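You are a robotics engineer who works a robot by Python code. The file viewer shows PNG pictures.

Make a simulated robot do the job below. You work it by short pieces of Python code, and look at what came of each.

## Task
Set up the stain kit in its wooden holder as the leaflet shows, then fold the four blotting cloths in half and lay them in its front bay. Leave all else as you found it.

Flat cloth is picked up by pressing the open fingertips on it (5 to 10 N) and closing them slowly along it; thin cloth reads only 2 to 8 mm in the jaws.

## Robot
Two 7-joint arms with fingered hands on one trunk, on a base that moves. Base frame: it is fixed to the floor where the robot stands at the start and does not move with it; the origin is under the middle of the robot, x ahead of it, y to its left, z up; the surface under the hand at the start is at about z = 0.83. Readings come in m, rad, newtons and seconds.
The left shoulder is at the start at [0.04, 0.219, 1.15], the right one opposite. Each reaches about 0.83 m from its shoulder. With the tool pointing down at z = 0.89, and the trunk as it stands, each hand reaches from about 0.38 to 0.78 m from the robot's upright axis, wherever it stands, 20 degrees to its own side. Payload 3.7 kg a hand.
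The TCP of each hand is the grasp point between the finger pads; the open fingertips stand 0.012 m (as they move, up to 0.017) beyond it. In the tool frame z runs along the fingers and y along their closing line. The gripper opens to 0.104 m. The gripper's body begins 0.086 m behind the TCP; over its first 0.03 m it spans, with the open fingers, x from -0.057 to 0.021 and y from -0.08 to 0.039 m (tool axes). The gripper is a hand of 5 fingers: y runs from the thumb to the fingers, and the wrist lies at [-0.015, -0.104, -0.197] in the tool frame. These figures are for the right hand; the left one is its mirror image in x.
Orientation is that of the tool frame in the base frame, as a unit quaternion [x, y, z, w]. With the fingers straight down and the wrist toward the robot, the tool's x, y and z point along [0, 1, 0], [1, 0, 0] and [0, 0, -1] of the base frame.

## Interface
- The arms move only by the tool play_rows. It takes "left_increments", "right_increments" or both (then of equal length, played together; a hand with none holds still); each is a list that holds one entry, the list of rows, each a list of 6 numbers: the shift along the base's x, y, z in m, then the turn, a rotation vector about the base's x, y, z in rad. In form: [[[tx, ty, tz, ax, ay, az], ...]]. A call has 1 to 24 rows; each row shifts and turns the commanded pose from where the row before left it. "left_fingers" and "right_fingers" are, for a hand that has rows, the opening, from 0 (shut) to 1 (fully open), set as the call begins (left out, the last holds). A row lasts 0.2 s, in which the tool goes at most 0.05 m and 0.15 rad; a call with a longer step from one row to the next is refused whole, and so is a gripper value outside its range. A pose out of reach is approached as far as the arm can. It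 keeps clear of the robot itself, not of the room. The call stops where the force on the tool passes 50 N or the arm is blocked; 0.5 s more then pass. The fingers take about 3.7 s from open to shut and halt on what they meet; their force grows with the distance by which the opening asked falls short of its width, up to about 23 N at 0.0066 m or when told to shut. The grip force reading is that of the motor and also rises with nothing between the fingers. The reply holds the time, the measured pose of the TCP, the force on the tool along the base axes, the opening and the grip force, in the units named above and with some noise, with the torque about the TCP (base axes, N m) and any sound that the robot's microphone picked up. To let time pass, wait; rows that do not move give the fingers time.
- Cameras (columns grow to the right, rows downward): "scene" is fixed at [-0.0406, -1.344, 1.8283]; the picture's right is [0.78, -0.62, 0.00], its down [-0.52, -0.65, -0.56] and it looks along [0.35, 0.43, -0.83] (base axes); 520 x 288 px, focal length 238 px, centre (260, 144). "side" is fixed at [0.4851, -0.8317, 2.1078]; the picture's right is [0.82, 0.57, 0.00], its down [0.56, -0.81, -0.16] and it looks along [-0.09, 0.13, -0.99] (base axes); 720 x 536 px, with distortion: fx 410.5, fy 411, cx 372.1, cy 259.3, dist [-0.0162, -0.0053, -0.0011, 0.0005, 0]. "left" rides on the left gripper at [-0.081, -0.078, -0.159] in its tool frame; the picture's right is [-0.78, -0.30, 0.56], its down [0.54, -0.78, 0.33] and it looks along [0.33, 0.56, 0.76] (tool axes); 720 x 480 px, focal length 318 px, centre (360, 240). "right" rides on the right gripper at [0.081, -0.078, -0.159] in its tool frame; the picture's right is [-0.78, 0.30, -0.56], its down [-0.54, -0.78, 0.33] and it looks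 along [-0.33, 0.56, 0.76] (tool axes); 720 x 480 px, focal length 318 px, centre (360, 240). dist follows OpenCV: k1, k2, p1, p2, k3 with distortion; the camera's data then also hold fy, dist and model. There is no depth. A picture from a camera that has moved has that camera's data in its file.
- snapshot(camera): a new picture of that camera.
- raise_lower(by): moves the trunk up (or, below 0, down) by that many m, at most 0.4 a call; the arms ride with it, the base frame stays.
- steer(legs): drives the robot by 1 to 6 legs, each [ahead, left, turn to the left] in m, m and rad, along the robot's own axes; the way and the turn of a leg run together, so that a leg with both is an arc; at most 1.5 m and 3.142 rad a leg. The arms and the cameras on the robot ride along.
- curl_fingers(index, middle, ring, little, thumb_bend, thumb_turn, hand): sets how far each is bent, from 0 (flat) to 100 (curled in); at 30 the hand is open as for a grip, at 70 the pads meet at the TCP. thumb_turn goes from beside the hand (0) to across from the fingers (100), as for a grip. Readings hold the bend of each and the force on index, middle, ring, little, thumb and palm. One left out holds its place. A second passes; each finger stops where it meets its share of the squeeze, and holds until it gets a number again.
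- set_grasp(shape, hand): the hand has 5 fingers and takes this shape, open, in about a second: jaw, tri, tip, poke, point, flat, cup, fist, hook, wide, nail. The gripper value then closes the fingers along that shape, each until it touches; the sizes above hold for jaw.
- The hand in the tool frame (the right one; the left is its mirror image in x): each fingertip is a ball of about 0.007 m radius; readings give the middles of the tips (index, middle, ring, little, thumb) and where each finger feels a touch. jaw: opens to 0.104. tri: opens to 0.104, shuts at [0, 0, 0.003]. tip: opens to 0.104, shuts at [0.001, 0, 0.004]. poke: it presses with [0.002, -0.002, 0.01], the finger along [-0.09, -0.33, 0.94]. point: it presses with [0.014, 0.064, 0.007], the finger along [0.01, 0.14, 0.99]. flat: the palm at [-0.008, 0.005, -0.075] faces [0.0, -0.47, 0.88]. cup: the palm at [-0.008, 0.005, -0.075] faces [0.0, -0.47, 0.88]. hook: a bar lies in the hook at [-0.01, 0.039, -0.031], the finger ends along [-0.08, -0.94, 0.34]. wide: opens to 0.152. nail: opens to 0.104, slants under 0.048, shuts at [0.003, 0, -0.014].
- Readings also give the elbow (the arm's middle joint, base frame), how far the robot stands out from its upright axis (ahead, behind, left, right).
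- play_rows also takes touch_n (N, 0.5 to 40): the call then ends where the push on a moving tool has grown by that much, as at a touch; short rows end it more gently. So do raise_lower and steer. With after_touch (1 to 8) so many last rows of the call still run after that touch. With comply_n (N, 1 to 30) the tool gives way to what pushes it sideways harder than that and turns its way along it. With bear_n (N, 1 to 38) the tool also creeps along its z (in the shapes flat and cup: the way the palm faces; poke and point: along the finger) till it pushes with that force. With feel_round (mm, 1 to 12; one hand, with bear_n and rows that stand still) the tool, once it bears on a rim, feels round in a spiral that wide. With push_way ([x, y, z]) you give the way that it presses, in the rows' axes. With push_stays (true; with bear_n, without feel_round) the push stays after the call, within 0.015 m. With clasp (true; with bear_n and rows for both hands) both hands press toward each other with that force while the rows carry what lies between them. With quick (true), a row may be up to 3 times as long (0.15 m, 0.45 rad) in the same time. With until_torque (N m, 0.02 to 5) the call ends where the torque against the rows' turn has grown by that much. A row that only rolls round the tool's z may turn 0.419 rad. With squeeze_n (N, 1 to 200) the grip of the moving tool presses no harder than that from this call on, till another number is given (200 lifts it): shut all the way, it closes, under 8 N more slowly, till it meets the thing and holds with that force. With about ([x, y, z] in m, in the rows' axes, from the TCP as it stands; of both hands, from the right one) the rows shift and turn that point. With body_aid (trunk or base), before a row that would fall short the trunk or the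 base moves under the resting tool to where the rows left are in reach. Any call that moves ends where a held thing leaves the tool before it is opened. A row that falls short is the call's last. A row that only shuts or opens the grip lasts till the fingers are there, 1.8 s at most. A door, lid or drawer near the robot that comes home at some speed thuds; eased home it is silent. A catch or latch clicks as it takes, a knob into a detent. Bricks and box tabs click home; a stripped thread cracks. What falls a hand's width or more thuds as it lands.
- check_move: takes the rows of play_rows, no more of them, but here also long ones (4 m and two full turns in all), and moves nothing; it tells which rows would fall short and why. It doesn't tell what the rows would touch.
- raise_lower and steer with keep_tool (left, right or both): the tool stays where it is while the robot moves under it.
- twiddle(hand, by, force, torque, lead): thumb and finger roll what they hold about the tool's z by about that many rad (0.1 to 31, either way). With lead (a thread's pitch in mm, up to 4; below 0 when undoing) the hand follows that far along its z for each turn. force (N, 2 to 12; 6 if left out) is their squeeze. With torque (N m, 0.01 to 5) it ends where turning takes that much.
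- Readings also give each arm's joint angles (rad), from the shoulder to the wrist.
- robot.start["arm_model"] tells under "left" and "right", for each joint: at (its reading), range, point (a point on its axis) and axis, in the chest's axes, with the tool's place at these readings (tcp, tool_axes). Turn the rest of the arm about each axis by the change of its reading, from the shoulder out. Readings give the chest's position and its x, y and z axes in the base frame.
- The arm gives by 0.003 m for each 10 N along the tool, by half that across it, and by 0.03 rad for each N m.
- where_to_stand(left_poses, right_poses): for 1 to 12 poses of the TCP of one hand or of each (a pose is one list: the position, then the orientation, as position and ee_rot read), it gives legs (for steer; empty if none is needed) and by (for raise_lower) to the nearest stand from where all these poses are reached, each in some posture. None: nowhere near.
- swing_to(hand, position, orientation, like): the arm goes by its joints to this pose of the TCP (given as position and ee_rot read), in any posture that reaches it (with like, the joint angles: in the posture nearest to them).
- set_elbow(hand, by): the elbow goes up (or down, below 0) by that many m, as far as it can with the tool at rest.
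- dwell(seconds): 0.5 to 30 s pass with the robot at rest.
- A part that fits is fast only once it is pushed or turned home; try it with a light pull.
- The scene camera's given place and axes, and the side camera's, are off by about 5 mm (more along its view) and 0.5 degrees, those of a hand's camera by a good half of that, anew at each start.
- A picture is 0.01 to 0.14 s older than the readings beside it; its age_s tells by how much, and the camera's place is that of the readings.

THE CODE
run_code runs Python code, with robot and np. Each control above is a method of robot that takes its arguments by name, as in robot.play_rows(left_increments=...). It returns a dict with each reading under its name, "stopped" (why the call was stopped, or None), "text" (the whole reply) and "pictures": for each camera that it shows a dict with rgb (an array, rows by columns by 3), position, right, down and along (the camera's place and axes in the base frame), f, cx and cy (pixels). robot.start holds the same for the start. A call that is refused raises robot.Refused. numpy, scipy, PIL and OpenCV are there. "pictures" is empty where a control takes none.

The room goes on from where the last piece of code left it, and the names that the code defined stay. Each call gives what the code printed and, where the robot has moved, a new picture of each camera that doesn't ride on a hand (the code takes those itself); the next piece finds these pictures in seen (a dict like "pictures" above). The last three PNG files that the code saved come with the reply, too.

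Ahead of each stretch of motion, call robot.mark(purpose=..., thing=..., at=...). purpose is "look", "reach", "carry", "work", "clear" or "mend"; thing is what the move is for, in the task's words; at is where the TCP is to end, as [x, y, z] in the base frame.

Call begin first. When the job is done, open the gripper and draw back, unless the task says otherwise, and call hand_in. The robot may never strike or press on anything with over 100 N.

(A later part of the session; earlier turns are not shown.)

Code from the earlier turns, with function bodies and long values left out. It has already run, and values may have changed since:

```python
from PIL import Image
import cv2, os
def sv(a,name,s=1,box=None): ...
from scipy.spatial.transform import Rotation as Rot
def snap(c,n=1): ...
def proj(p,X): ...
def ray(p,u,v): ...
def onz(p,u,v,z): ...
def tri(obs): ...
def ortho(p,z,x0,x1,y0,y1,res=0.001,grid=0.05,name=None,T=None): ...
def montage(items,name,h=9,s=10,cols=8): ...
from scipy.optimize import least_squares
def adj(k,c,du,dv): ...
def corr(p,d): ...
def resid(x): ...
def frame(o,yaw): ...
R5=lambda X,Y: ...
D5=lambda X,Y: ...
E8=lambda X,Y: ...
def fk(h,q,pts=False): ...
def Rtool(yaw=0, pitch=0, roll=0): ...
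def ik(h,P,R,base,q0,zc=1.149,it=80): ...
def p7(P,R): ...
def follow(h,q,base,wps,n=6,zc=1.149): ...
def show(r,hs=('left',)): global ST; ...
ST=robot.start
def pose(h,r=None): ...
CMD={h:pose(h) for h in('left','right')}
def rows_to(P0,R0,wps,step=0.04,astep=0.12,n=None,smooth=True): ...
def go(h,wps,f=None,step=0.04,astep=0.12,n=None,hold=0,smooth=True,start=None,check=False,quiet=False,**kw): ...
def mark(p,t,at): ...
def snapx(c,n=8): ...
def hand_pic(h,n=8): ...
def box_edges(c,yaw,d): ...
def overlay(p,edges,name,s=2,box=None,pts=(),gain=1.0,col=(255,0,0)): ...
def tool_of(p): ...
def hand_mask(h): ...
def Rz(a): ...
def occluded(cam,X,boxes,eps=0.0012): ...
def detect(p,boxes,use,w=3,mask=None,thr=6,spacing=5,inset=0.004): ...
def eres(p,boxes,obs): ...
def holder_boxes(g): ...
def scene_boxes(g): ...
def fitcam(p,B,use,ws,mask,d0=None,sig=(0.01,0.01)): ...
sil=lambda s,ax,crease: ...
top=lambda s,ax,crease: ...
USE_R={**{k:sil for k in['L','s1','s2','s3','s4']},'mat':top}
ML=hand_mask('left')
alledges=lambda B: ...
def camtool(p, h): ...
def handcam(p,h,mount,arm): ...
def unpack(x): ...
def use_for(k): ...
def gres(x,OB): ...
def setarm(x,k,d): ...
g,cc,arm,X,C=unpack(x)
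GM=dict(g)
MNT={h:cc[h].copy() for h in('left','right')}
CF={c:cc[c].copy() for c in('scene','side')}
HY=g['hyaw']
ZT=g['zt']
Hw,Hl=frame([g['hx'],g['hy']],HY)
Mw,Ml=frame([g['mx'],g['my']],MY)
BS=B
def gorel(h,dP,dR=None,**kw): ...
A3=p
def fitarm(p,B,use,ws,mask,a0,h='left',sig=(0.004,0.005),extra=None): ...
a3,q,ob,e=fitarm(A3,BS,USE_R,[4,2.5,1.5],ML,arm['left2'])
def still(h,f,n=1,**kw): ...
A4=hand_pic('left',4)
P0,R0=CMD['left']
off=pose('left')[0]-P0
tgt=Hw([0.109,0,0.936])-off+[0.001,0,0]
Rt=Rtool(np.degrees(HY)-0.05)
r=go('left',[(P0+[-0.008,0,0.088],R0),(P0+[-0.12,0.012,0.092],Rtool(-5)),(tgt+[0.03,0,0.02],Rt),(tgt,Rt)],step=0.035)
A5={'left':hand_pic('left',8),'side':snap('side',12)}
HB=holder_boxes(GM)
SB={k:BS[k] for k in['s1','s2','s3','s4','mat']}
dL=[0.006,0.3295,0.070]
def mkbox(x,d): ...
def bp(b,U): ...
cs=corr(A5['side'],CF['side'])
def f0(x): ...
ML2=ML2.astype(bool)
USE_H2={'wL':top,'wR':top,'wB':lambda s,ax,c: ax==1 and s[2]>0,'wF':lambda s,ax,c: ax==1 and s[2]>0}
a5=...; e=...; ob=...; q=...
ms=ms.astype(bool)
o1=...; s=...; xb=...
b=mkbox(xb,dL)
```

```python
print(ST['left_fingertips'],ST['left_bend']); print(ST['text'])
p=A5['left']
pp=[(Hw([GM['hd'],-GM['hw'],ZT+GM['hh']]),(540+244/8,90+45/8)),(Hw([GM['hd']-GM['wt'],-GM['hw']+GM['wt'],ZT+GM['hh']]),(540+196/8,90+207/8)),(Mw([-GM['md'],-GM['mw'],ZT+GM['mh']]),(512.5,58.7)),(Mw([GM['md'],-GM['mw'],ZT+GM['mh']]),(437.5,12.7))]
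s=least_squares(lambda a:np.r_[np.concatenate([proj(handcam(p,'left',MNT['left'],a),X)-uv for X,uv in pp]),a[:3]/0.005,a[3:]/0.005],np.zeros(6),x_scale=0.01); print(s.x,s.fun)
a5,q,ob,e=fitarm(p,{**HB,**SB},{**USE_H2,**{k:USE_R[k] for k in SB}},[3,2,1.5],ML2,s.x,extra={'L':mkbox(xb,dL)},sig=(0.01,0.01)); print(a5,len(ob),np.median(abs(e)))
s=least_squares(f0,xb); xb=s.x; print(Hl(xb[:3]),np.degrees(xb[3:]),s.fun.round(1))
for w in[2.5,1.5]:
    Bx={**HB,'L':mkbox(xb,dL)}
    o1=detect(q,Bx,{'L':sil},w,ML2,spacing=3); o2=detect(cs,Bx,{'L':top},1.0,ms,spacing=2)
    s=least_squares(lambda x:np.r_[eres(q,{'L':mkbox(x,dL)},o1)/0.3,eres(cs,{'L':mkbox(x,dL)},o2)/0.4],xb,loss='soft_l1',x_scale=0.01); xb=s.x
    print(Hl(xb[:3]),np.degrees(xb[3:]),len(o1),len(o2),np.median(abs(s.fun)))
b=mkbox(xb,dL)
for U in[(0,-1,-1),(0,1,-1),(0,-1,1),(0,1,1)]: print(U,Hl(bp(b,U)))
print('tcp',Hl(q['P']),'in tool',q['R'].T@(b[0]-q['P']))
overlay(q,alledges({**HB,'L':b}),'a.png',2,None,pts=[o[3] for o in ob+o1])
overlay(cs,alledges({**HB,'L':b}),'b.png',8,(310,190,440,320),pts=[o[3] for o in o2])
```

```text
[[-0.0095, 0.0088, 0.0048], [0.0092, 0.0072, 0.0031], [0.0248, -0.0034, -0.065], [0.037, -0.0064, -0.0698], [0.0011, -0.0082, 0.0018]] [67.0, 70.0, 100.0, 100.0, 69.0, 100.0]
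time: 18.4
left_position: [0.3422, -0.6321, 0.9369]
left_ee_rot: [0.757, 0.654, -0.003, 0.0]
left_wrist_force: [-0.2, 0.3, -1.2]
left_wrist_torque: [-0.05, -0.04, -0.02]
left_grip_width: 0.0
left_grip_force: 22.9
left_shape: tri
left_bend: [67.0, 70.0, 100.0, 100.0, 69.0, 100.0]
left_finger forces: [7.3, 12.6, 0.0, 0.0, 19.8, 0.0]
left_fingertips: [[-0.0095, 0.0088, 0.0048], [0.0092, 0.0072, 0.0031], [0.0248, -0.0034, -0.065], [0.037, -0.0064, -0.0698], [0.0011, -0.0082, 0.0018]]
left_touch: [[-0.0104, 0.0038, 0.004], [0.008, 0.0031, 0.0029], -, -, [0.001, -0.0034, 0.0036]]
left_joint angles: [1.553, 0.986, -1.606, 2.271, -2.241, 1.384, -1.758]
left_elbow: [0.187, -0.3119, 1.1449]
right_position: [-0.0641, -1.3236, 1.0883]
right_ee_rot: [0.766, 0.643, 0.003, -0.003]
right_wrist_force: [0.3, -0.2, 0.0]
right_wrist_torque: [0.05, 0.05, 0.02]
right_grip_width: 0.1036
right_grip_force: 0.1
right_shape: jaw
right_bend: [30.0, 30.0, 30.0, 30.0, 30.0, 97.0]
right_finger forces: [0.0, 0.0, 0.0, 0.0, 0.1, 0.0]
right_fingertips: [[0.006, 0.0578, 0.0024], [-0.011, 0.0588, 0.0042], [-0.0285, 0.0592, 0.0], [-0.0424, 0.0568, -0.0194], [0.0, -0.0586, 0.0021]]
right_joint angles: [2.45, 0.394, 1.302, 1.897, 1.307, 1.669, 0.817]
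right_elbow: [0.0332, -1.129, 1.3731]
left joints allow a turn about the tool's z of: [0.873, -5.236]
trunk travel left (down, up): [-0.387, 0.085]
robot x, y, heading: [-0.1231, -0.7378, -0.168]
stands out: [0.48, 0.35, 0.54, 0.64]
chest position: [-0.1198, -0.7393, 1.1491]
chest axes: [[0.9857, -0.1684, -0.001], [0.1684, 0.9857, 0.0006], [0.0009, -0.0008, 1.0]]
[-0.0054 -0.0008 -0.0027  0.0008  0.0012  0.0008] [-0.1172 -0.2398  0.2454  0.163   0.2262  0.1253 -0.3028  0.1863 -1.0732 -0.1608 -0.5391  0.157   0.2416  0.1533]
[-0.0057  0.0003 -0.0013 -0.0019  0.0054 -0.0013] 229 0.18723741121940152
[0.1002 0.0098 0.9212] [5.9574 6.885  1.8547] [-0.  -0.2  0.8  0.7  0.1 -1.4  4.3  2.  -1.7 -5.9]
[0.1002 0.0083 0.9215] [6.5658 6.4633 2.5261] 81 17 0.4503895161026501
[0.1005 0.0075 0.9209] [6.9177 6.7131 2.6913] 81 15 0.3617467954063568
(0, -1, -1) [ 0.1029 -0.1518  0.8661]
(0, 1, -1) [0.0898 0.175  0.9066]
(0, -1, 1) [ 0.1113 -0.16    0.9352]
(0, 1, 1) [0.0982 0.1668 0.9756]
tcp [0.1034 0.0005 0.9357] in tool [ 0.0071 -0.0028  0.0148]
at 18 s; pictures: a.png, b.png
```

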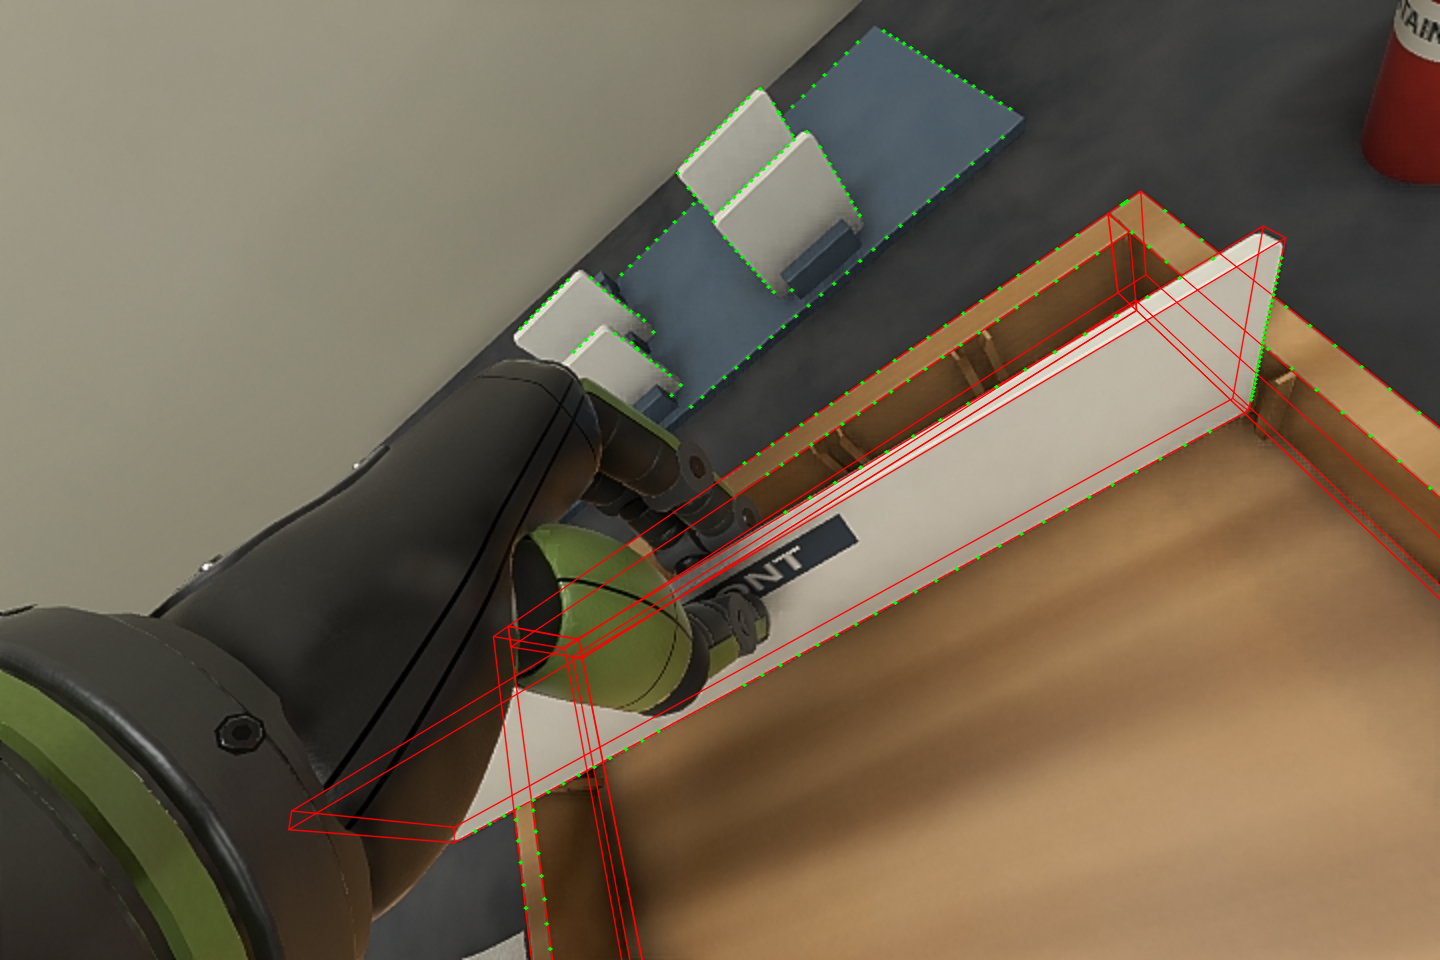

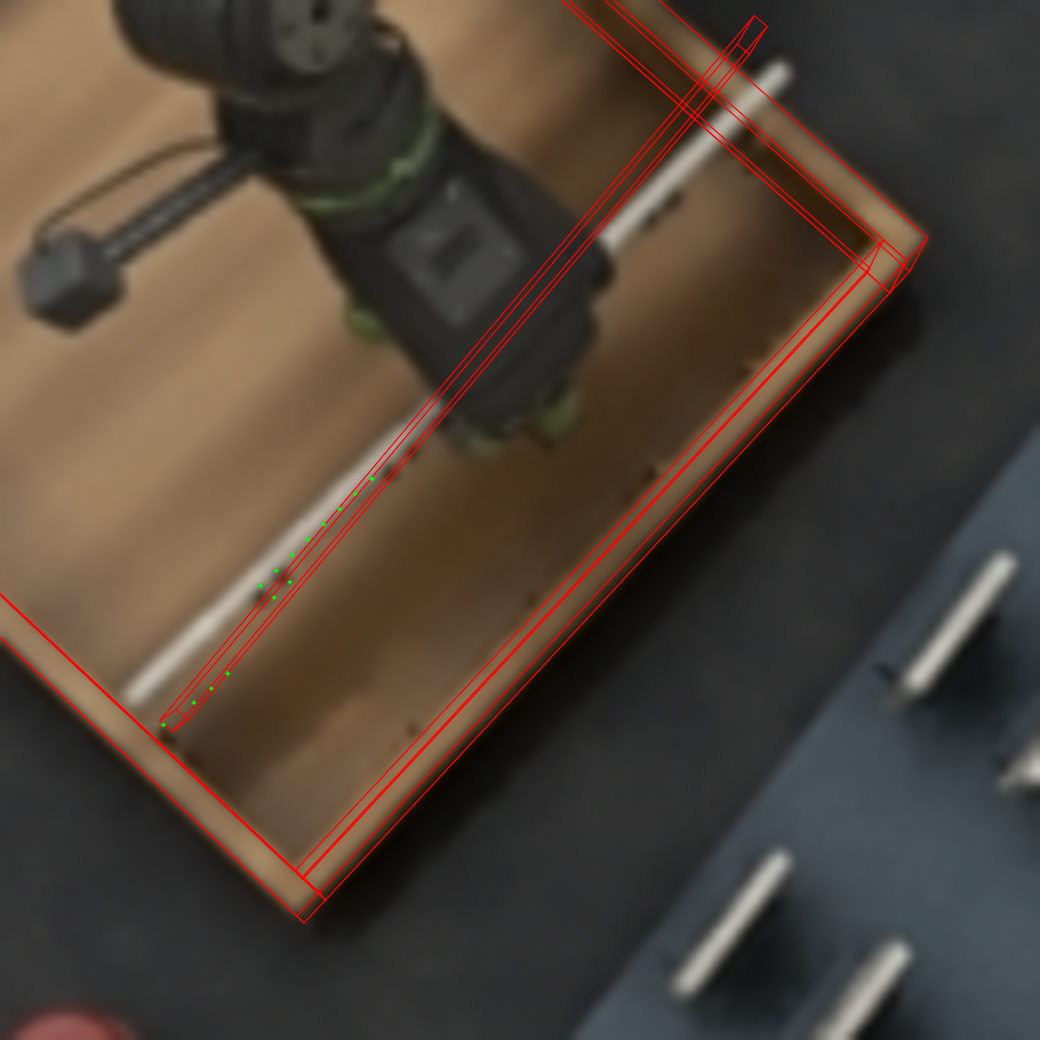

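```python
print(A5['left']['age_s'],A5['side']['age_s'])
ims=[]
for i in range(2):
    r=robot.dwell(seconds=0.7); show(r); print(r['left_fingertips'][:2],r['left_fingertips'][4],r['left_touch'])
    A6={'left':hand_pic('left',6),'side':snap('side',8)}; print(A6['left']['age_s'],A6['side']['age_s'])
    ims.append(np.hstack([A6['left']['rgb'],cv2.resize(A6['side']['rgb'][190:310,310:430],(480,480),interpolation=cv2.INTER_CUBIC).clip(0,255)]))
sv(np.vstack(ims),'a.png',1.2)
```

```text
0.034 0.111
t 19.1 stopped: None base [-0.1231, -0.7378, -0.168] chest z 1.1491
left [ 0.3419 -0.6321  0.9366] H [0.1091 0.0008 0.9366] rpy [-0.3  0.2 -8.4] F [-0.2, 0.4, -1.2] T [-0.07, -0.04, -0.03] w 0.0 gf 22.7 ff [9.1, 13.3, 0.0, 0.1, 22.5, 0.0] q [ 1.55  0.99 -1.61  2.27 -2.24  1.38 -1.76]
[[-0.0102, 0.0067, 0.0032], [0.0072, 0.0072, 0.003]] [0.0011, -0.0082, 0.0018] [[-0.01, 0.0028, 0.0037], [0.0067, 0.0028, 0.0034], None, None, [0.0007, -0.0035, 0.003]]
0.033 0.076
t 19.8 stopped: None base [-0.1231, -0.7378, -0.168] chest z 1.1491
left [ 0.342  -0.6321  0.9366] H [0.1092 0.0008 0.9366] rpy [-0.3  0.2 -8.4] F [0.0, 0.1, -1.1] T [-0.02, -0.01, -0.01] w 0.0 gf 22.9 ff [9.2, 12.1, 0.1, 0.0, 21.1, 0.1] q [ 1.55  0.99 -1.61  2.27 -2.24  1.38 -1.76]
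[[-0.0093, 0.007, 0.0038], [0.0072, 0.0072, 0.003]] [-0.0003, -0.0077, 0.0018] [[-0.0088, 0.0029, 0.004], [0.0072, 0.0022, 0.0031], None, None, [0.0, -0.0032, 0.0032]]
0.032 0.109
at 20 s; pictures: scene, side, a.png
```

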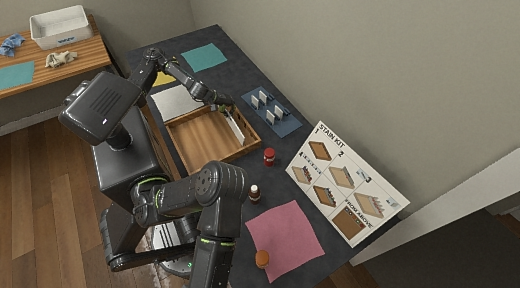

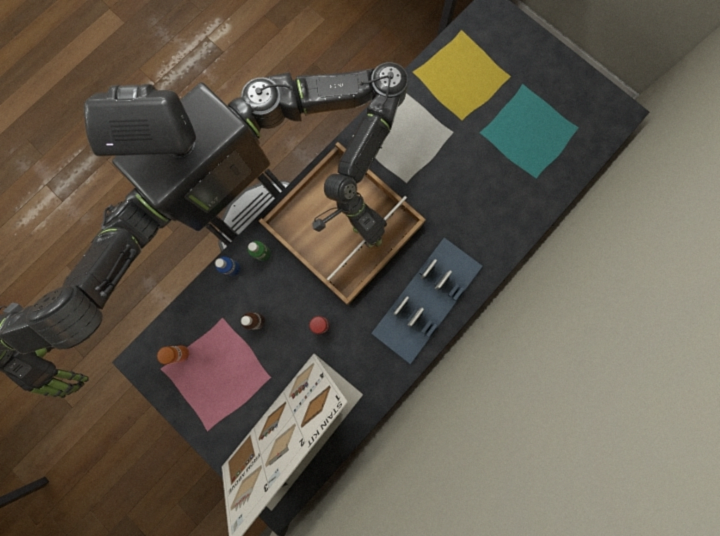

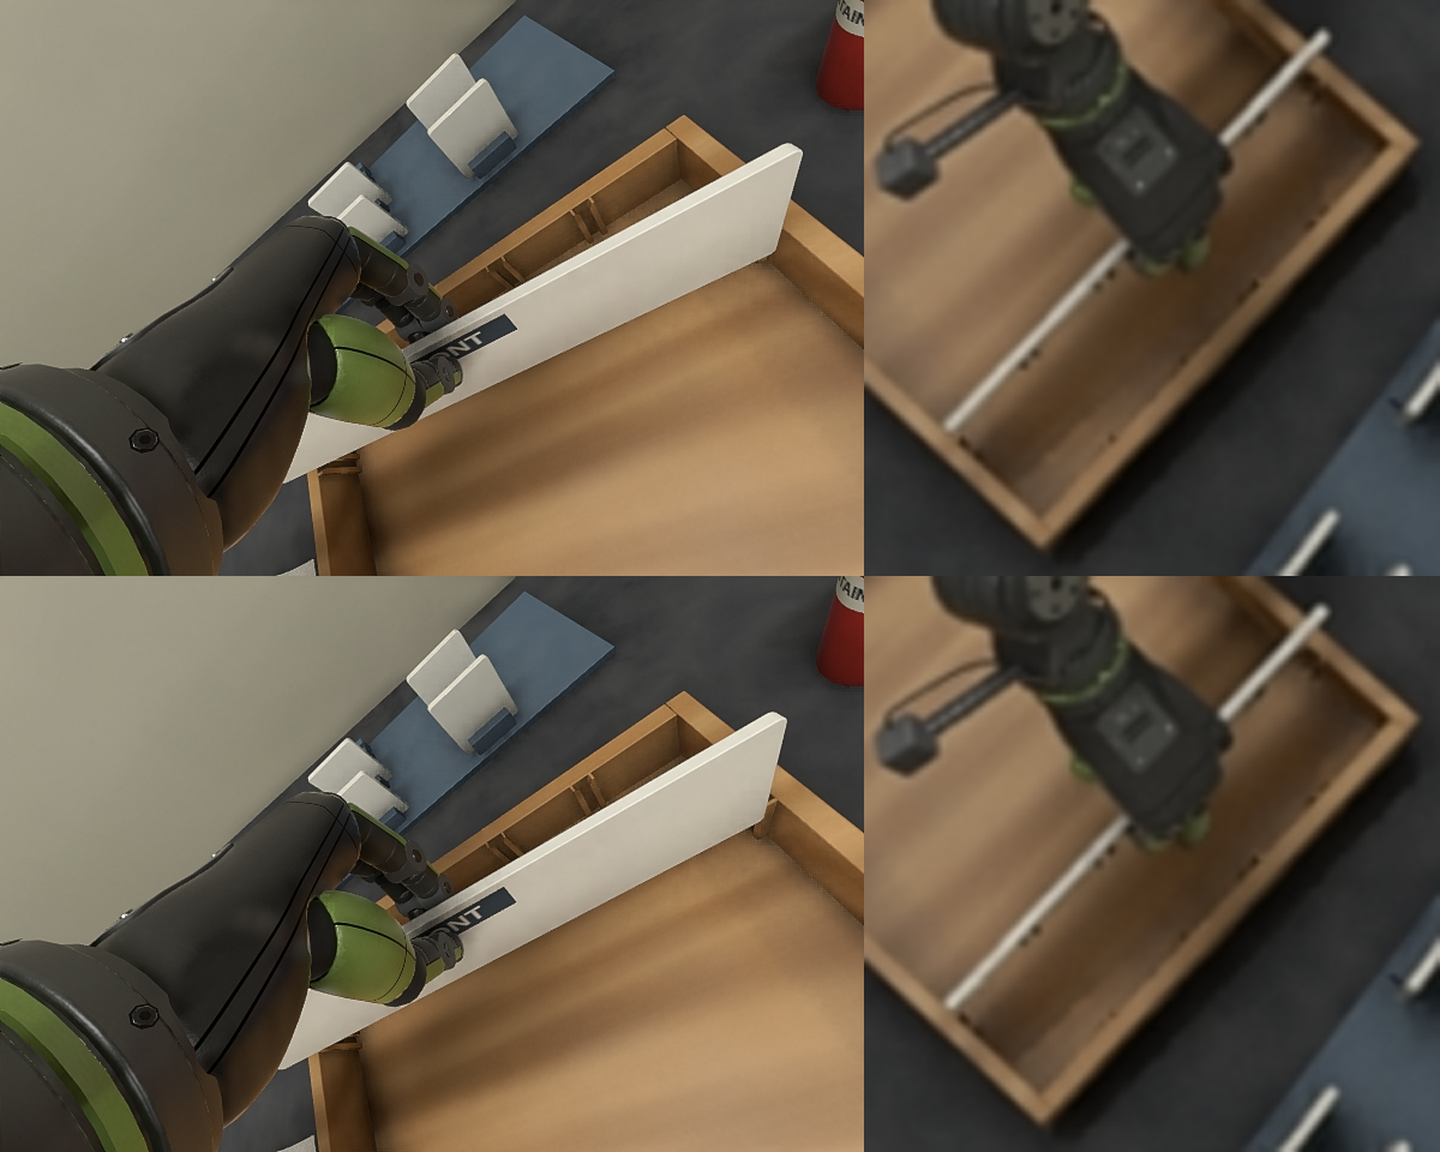

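```python
def fitbox(q,xb,d,ws,mask,others={},cs=None,ms=None,sel=sil,sp=3,prior=None):
    xb=np.array(xb,float)
    for w in ws:
        Bx={**others,'X':mkbox(xb,d)}
        o1=detect(q,Bx,{'X':sel},w,mask,spacing=sp,thr=10)
        o2=detect(cs,Bx,{'X':top},min(w,1.2),ms,spacing=2,thr=10) if cs is not None else []
        x0=xb.copy() if prior is None else prior[0]; sg=np.array([0.01]*3+[0.1]*3) if prior is None else prior[1]
        s=least_squares(lambda x:np.r_[eres(q,{'X':mkbox(x,d)},o1)/0.3,eres(cs,{'X':mkbox(x,d)},o2)/0.4 if o2 else [],(x-x0)/sg],xb,loss='soft_l1',x_scale=0.01); xb=s.x
    return xb,o1,o2,np.median(abs(s.fun))
def track():
    global A6,q,xb,a5
    A6={'left':hand_pic('left',4),'side':snap('side',6)}
    a5,q,ob,e=fitarm(A6['left'],{**HB,**SB},{**USE_H2,**{k:USE_R[k] for k in SB}},[2,1.5],ML2,a5,extra={'L':mkbox(xb,dL)},sig=(0.01,0.01))
    xb,o1,o2,m=fitbox(q,xb,dL,[14,8,4,2,1.5],ML2,HB)
    print('   ',Hl(xb[:3]),np.degrees(xb[3:]).round(2),len(o1),round(m,2),'arm',a5)
    return o1
for i in range(4):
    r=robot.dwell(seconds=0.6); ST=r; print(r['time'],r['left_finger forces'],r['left_fingertips'][:2]); o1=track()
b=mkbox(xb,dL); cs=corr(A6['side'],CF['side'])
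overlay(q,alledges({**HB,'L':b}),'a.png',2,None,pts=[o[3] for o in o1])
overlay(cs,alledges({**HB,'L':b}),'b.png',8,(310,190,440,320))
```

```text
20.4 [9.5, 11.7, 0.0, 0.1, 21.1, 0.0] [[-0.0079, 0.0069, 0.0037], [0.0073, 0.0061, 0.0032]]
    [0.103  0.0008 0.915 ] [6.44 7.07 3.69] 84 0.11 arm [-0.0058  0.0002 -0.0013 -0.0018  0.0057 -0.0011]
21.0 [9.5, 11.6, 0.1, 0.0, 21.1, 0.1] [[-0.0079, 0.0069, 0.0037], [0.0073, 0.0061, 0.0032]]
    [0.103  0.0008 0.9151] [6.43 7.04 3.71] 84 0.13 arm [-0.0058  0.0003 -0.0013 -0.002   0.0058 -0.0012]
21.6 [10.2, 11.2, 0.0, 0.0, 21.3, 0.0] [[-0.0079, 0.0069, 0.0037], [0.0087, 0.0063, 0.0029]]
    [0.1019 0.0029 0.917 ] [6.49 6.37 5.14] 88 0.17 arm [-0.0058  0.0003 -0.0014 -0.0021  0.0057 -0.0012]
22.2 [10.2, 11.2, 0.0, 0.0, 21.4, 0.0] [[-0.0079, 0.0069, 0.0037], [0.0087, 0.0063, 0.0029]]
    [0.102  0.0029 0.9169] [6.49 6.37 5.12] 88 0.15 arm [-0.0057  0.0002 -0.0014 -0.002   0.0056 -0.0013]
at 22 s; pictures: scene, side, a.png, b.png
```

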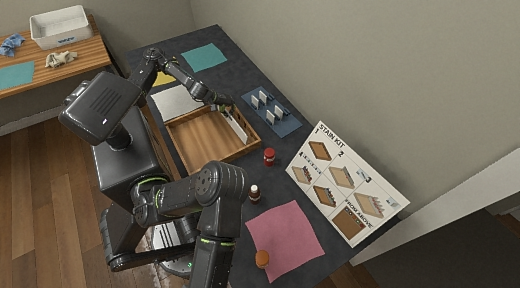

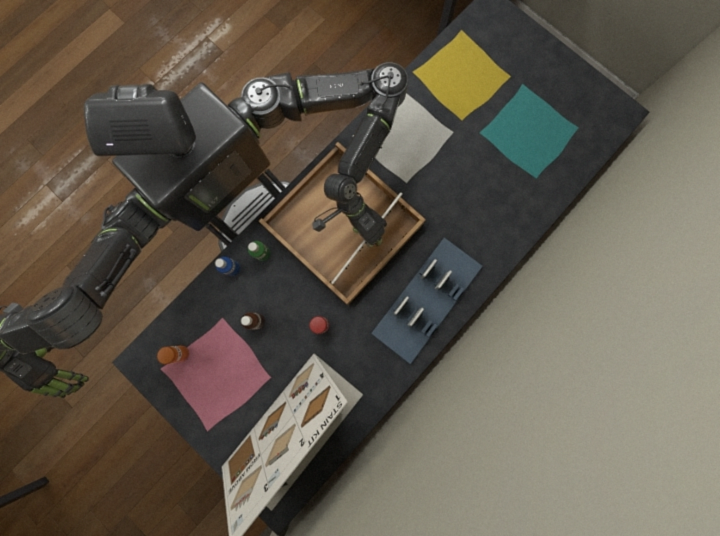

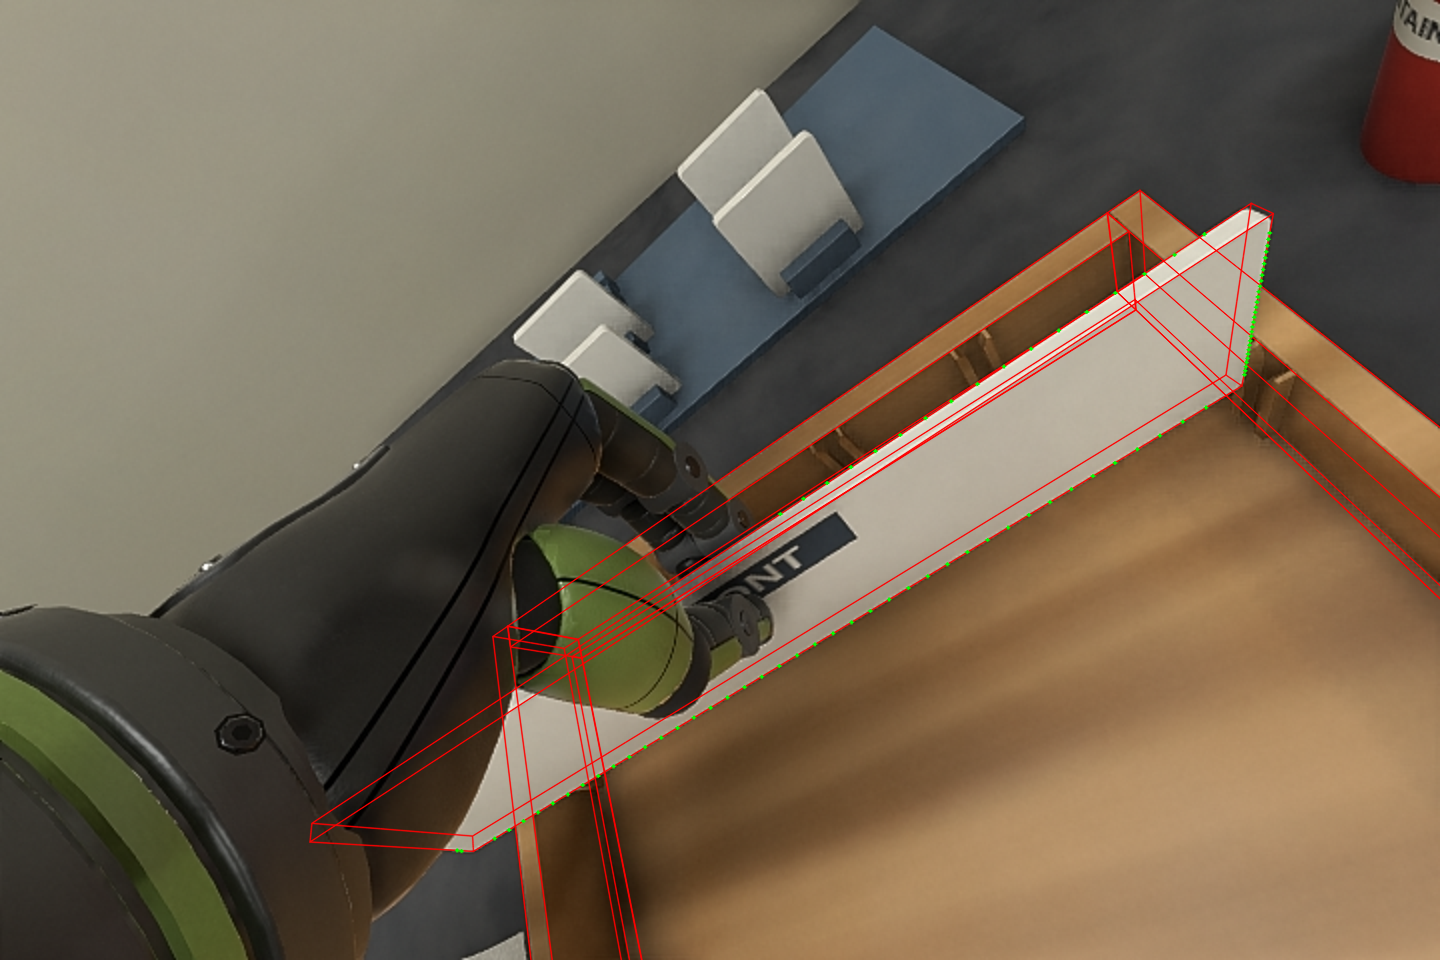

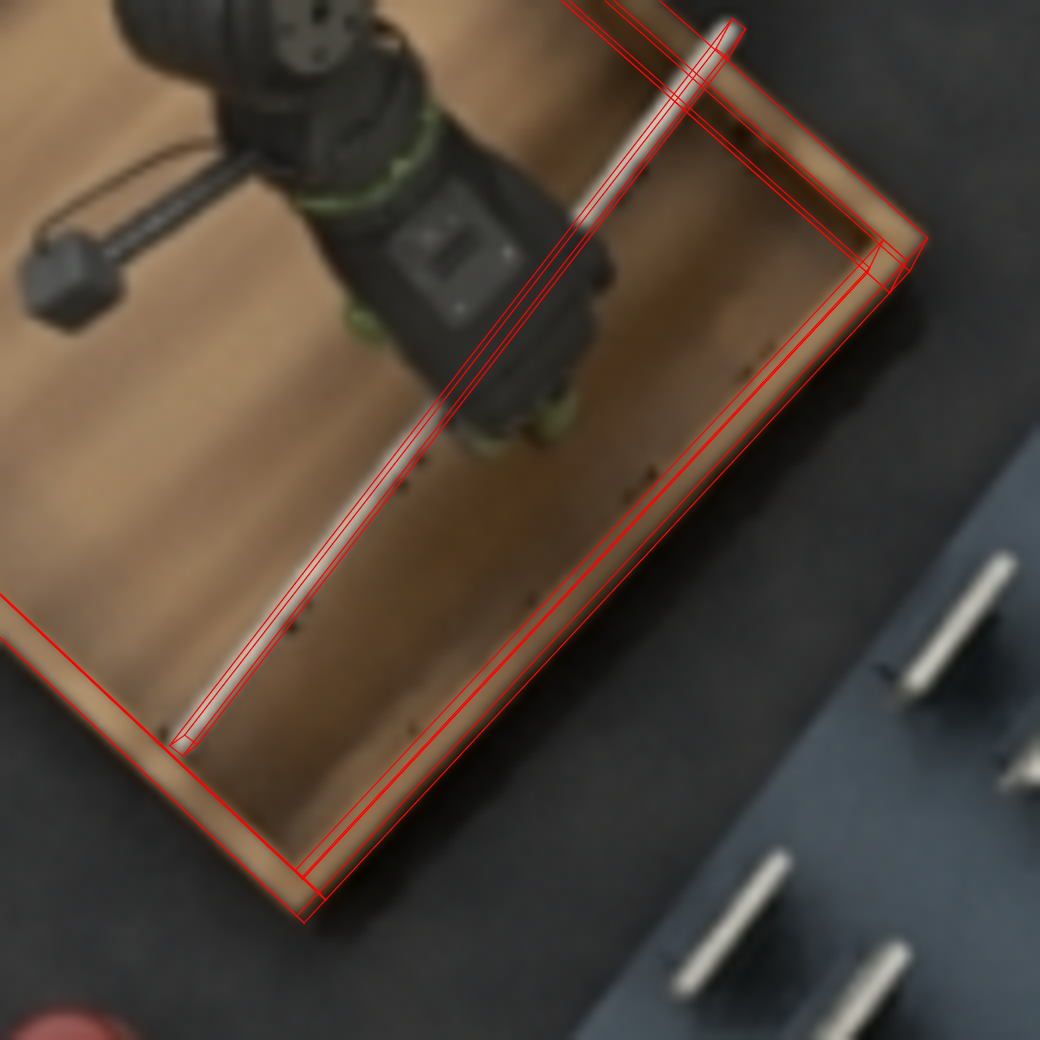

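```python
def planeview(p,fn,a0,a1,b0,b1,res,grid,gain=1.5):
    A_,B_=np.meshgrid(np.arange(a0,a1,res*np.sign(a1-a0)),np.arange(b1,b0,-res))
    uv=(proj(p,fn(A_,B_))-0.5).astype(np.float32)
    im=np.ascontiguousarray(np.clip(cv2.remap(np.asarray(p['rgb'],np.float32),uv[...,0],uv[...,1],cv2.INTER_CUBIC)*gain,0,255).astype(np.uint8)); ov=im.copy()
    for a in np.arange(np.ceil(min(a0,a1)/grid)*grid,max(a0,a1),grid):
        c=int(round(abs(a-a0)/res)); cv2.line(ov,(c,0),(c,im.shape[0]),(0,255,255),1)
        for I in(im,ov): cv2.putText(I,'%d'%round(a*1000),(c+2,12),0,0.4,(255,255,255),1)
    for b_ in np.arange(np.ceil(b0/grid)*grid,b1,grid):
        r_=int(round((b1-b_)/res)); cv2.line(ov,(0,r_),(im.shape[1],r_),(0,255,255),1)
        for I in(im,ov): cv2.putText(I,'%d'%round(b_*1000),(2,r_-2),0,0.4,(255,255,255),1)
    return cv2.addWeighted(im,0.7,ov,0.3,0)
WI=GM['hw']-GM['wt']; DI=GM['hd']-GM['wt']
F=lambda u,v,z:Hw(np.stack(np.broadcast_arrays(u,v,z+ZT),-1))
i1=planeview(q,lambda a,b_:F(a,-WI,b_),0.135,0.085,-0.005,0.065,0.0001,0.005,2)
i2=planeview(q,lambda a,b_:F(a,WI,b_),0.085,0.135,-0.005,0.065,0.0001,0.005,2)
Image.fromarray(np.hstack([i1,i2])).save('a.png')
i3=planeview(q,lambda a,b_:F(DI,a,b_),-0.01,-0.13,0.0,0.065,0.0001,0.005,2)
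Image.fromarray(i3).save('b.png')
sv(np.clip(q['rgb']*1.6,0,255),'c.png',12,(590,140,680,230))
b=mkbox(xb,dL)
for U in[(0,-1,-1),(0,1,-1),(0,-1,1),(0,1,1)]: print(U,Hl(bp(b,U))-[0,0,ZT])
```

```text
(0, -1, -1) [ 0.1115 -0.1564  0.0437]
(0, 1, -1) [0.0843 0.1697 0.0824]
(0, -1, 1) [ 0.1196 -0.1639  0.1128]
(0, 1, 1) [0.0924 0.1622 0.1516]
at 22 s; pictures: a.png, b.png, c.png
```

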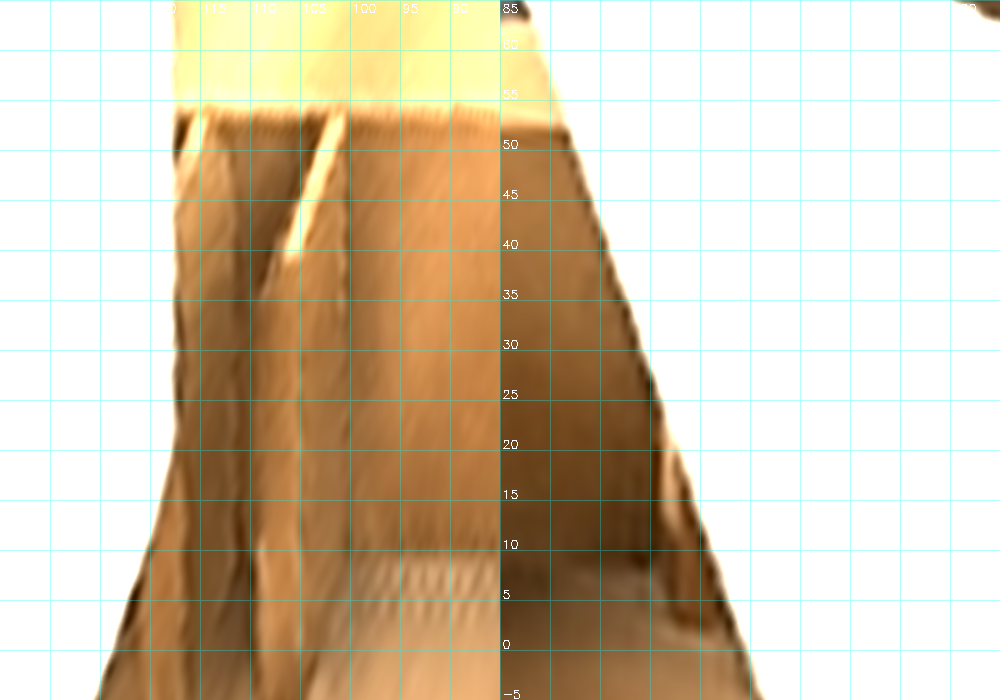

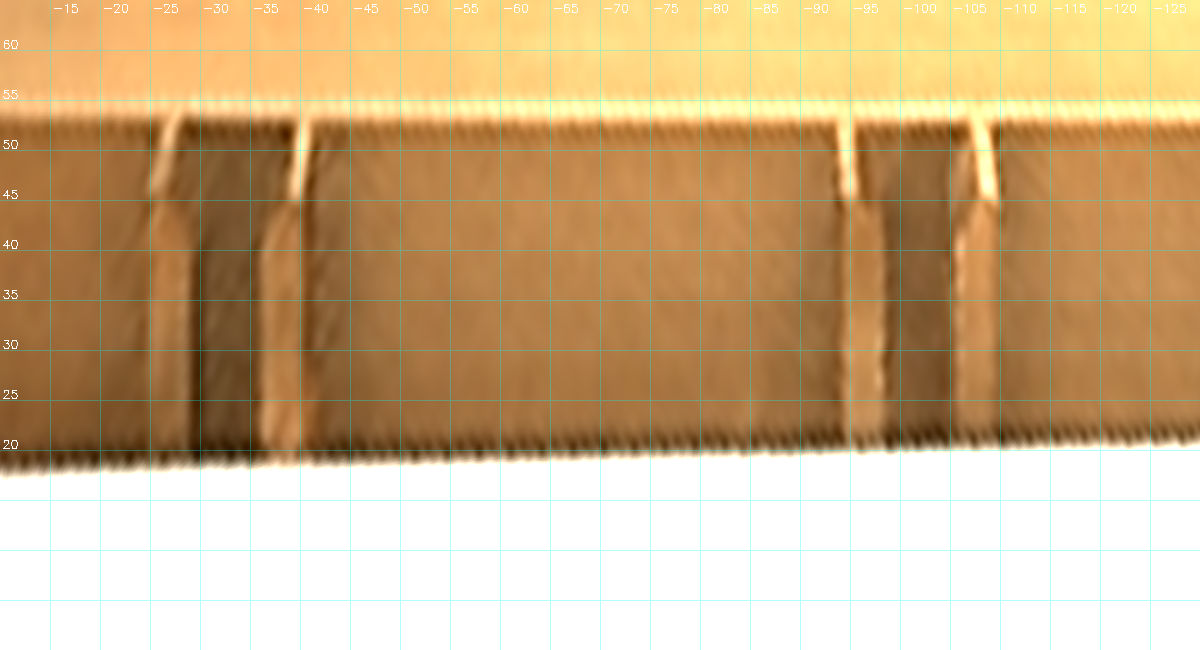

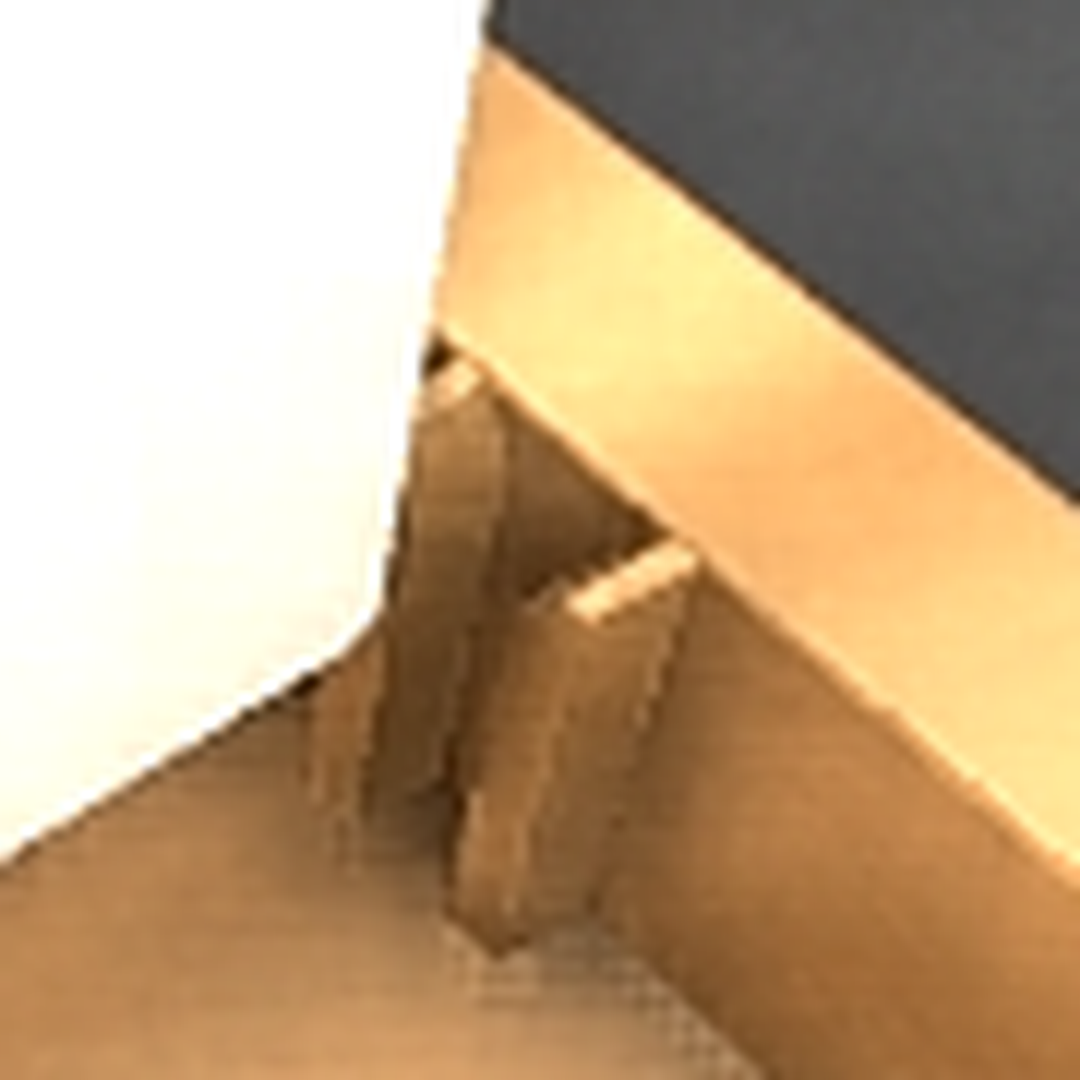

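```python
UG=0.1082
def want(d,U,Pc,rot):
    R=Rz(HY)@Rot.from_rotvec(np.radians(rot)).as_matrix()
    return (np.array(Pc)-R@(np.array(U)*np.array(d)/2),R,d)
def delta(q,b,b2):
    dR=b2[1]@b[1].T
    return b2[0]+dR@(q['P']-b[0])-q['P'],Rot.from_matrix(dR).as_rotvec()
def xof(b): return np.r_[b[0],Rot.from_matrix(Rz(HY).T@b[1]).as_rotvec()]
def corners(b):
    for U in[(0,-1,-1),(0,1,-1),(0,-1,1),(0,1,1)]: print('     ',U,((Hl(bp(b,U))-[0,0,ZT])*1000).round(1))
b2=want(dL,(0,-1,-1),F(UG,-0.1625,0.057),(2.0,0,0))
dP,dR=delta(q,b,b2); print(dP,np.degrees(dR))
r=gorel('left',dP,dR,n=7,hold=2)
xb=xof(b2); o1=track(); b=mkbox(xb,dL); corners(b); print(r['left_fingertips'])
cs=corr(A6['side'],CF['side'])
overlay(q,alledges({**HB,'L':b}),'a.png',2,None,pts=[o[3] for o in o1])
overlay(cs,alledges({'L':b}),'b.png',8,(310,190,440,320))
```

```text
[ 0.0039 -0.0011  0.0003] [-5.3297 -5.586  -5.2295]
t 24.1 stopped: None base [-0.1231, -0.7378, -0.168] chest z 1.1491
left [ 0.3463 -0.6326  0.9369] H [0.1136 0.0009 0.9369] rpy [ -4.5  -6.6 -13.1] F [-0.1, -0.1, -1.1] T [0.0, -0.02, 0.01] w 0.0 gf 22.9 ff [9.3, 12.6, 0.0, 0.0, 21.8, 0.0] q [ 1.5   1.09 -1.61  2.33 -2.38  1.21 -1.78]
  | left joints allow a turn about the tool's z of: [0.698, -5.236]
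   err [-0.0002  0.0037  0.0018] [-0.0047 -0.0004 -0.0008]
    [0.1082 0.     0.9164] [ 2.59 -0.51 -0.51] 85 0.12 arm [-0.0063 -0.0001 -0.001  -0.0026  0.0067 -0.0018]
      (0, -1, -1) [ 107.1 -162.9   54.7]
      (0, 1, -1) [110.  166.2  69.6]
      (0, -1, 1) [ 106.4 -166.1  124.6]
      (0, 1, 1) [109.3 163.  139.5]
[[-0.0079, 0.0069, 0.0037], [0.008, 0.0058, 0.0032], [0.0248, -0.0034, -0.065], [0.037, -0.0064, -0.0698], [-0.0002, -0.0097, 0.0036]]
at 24 s; pictures: scene, side, a.png, b.png
```

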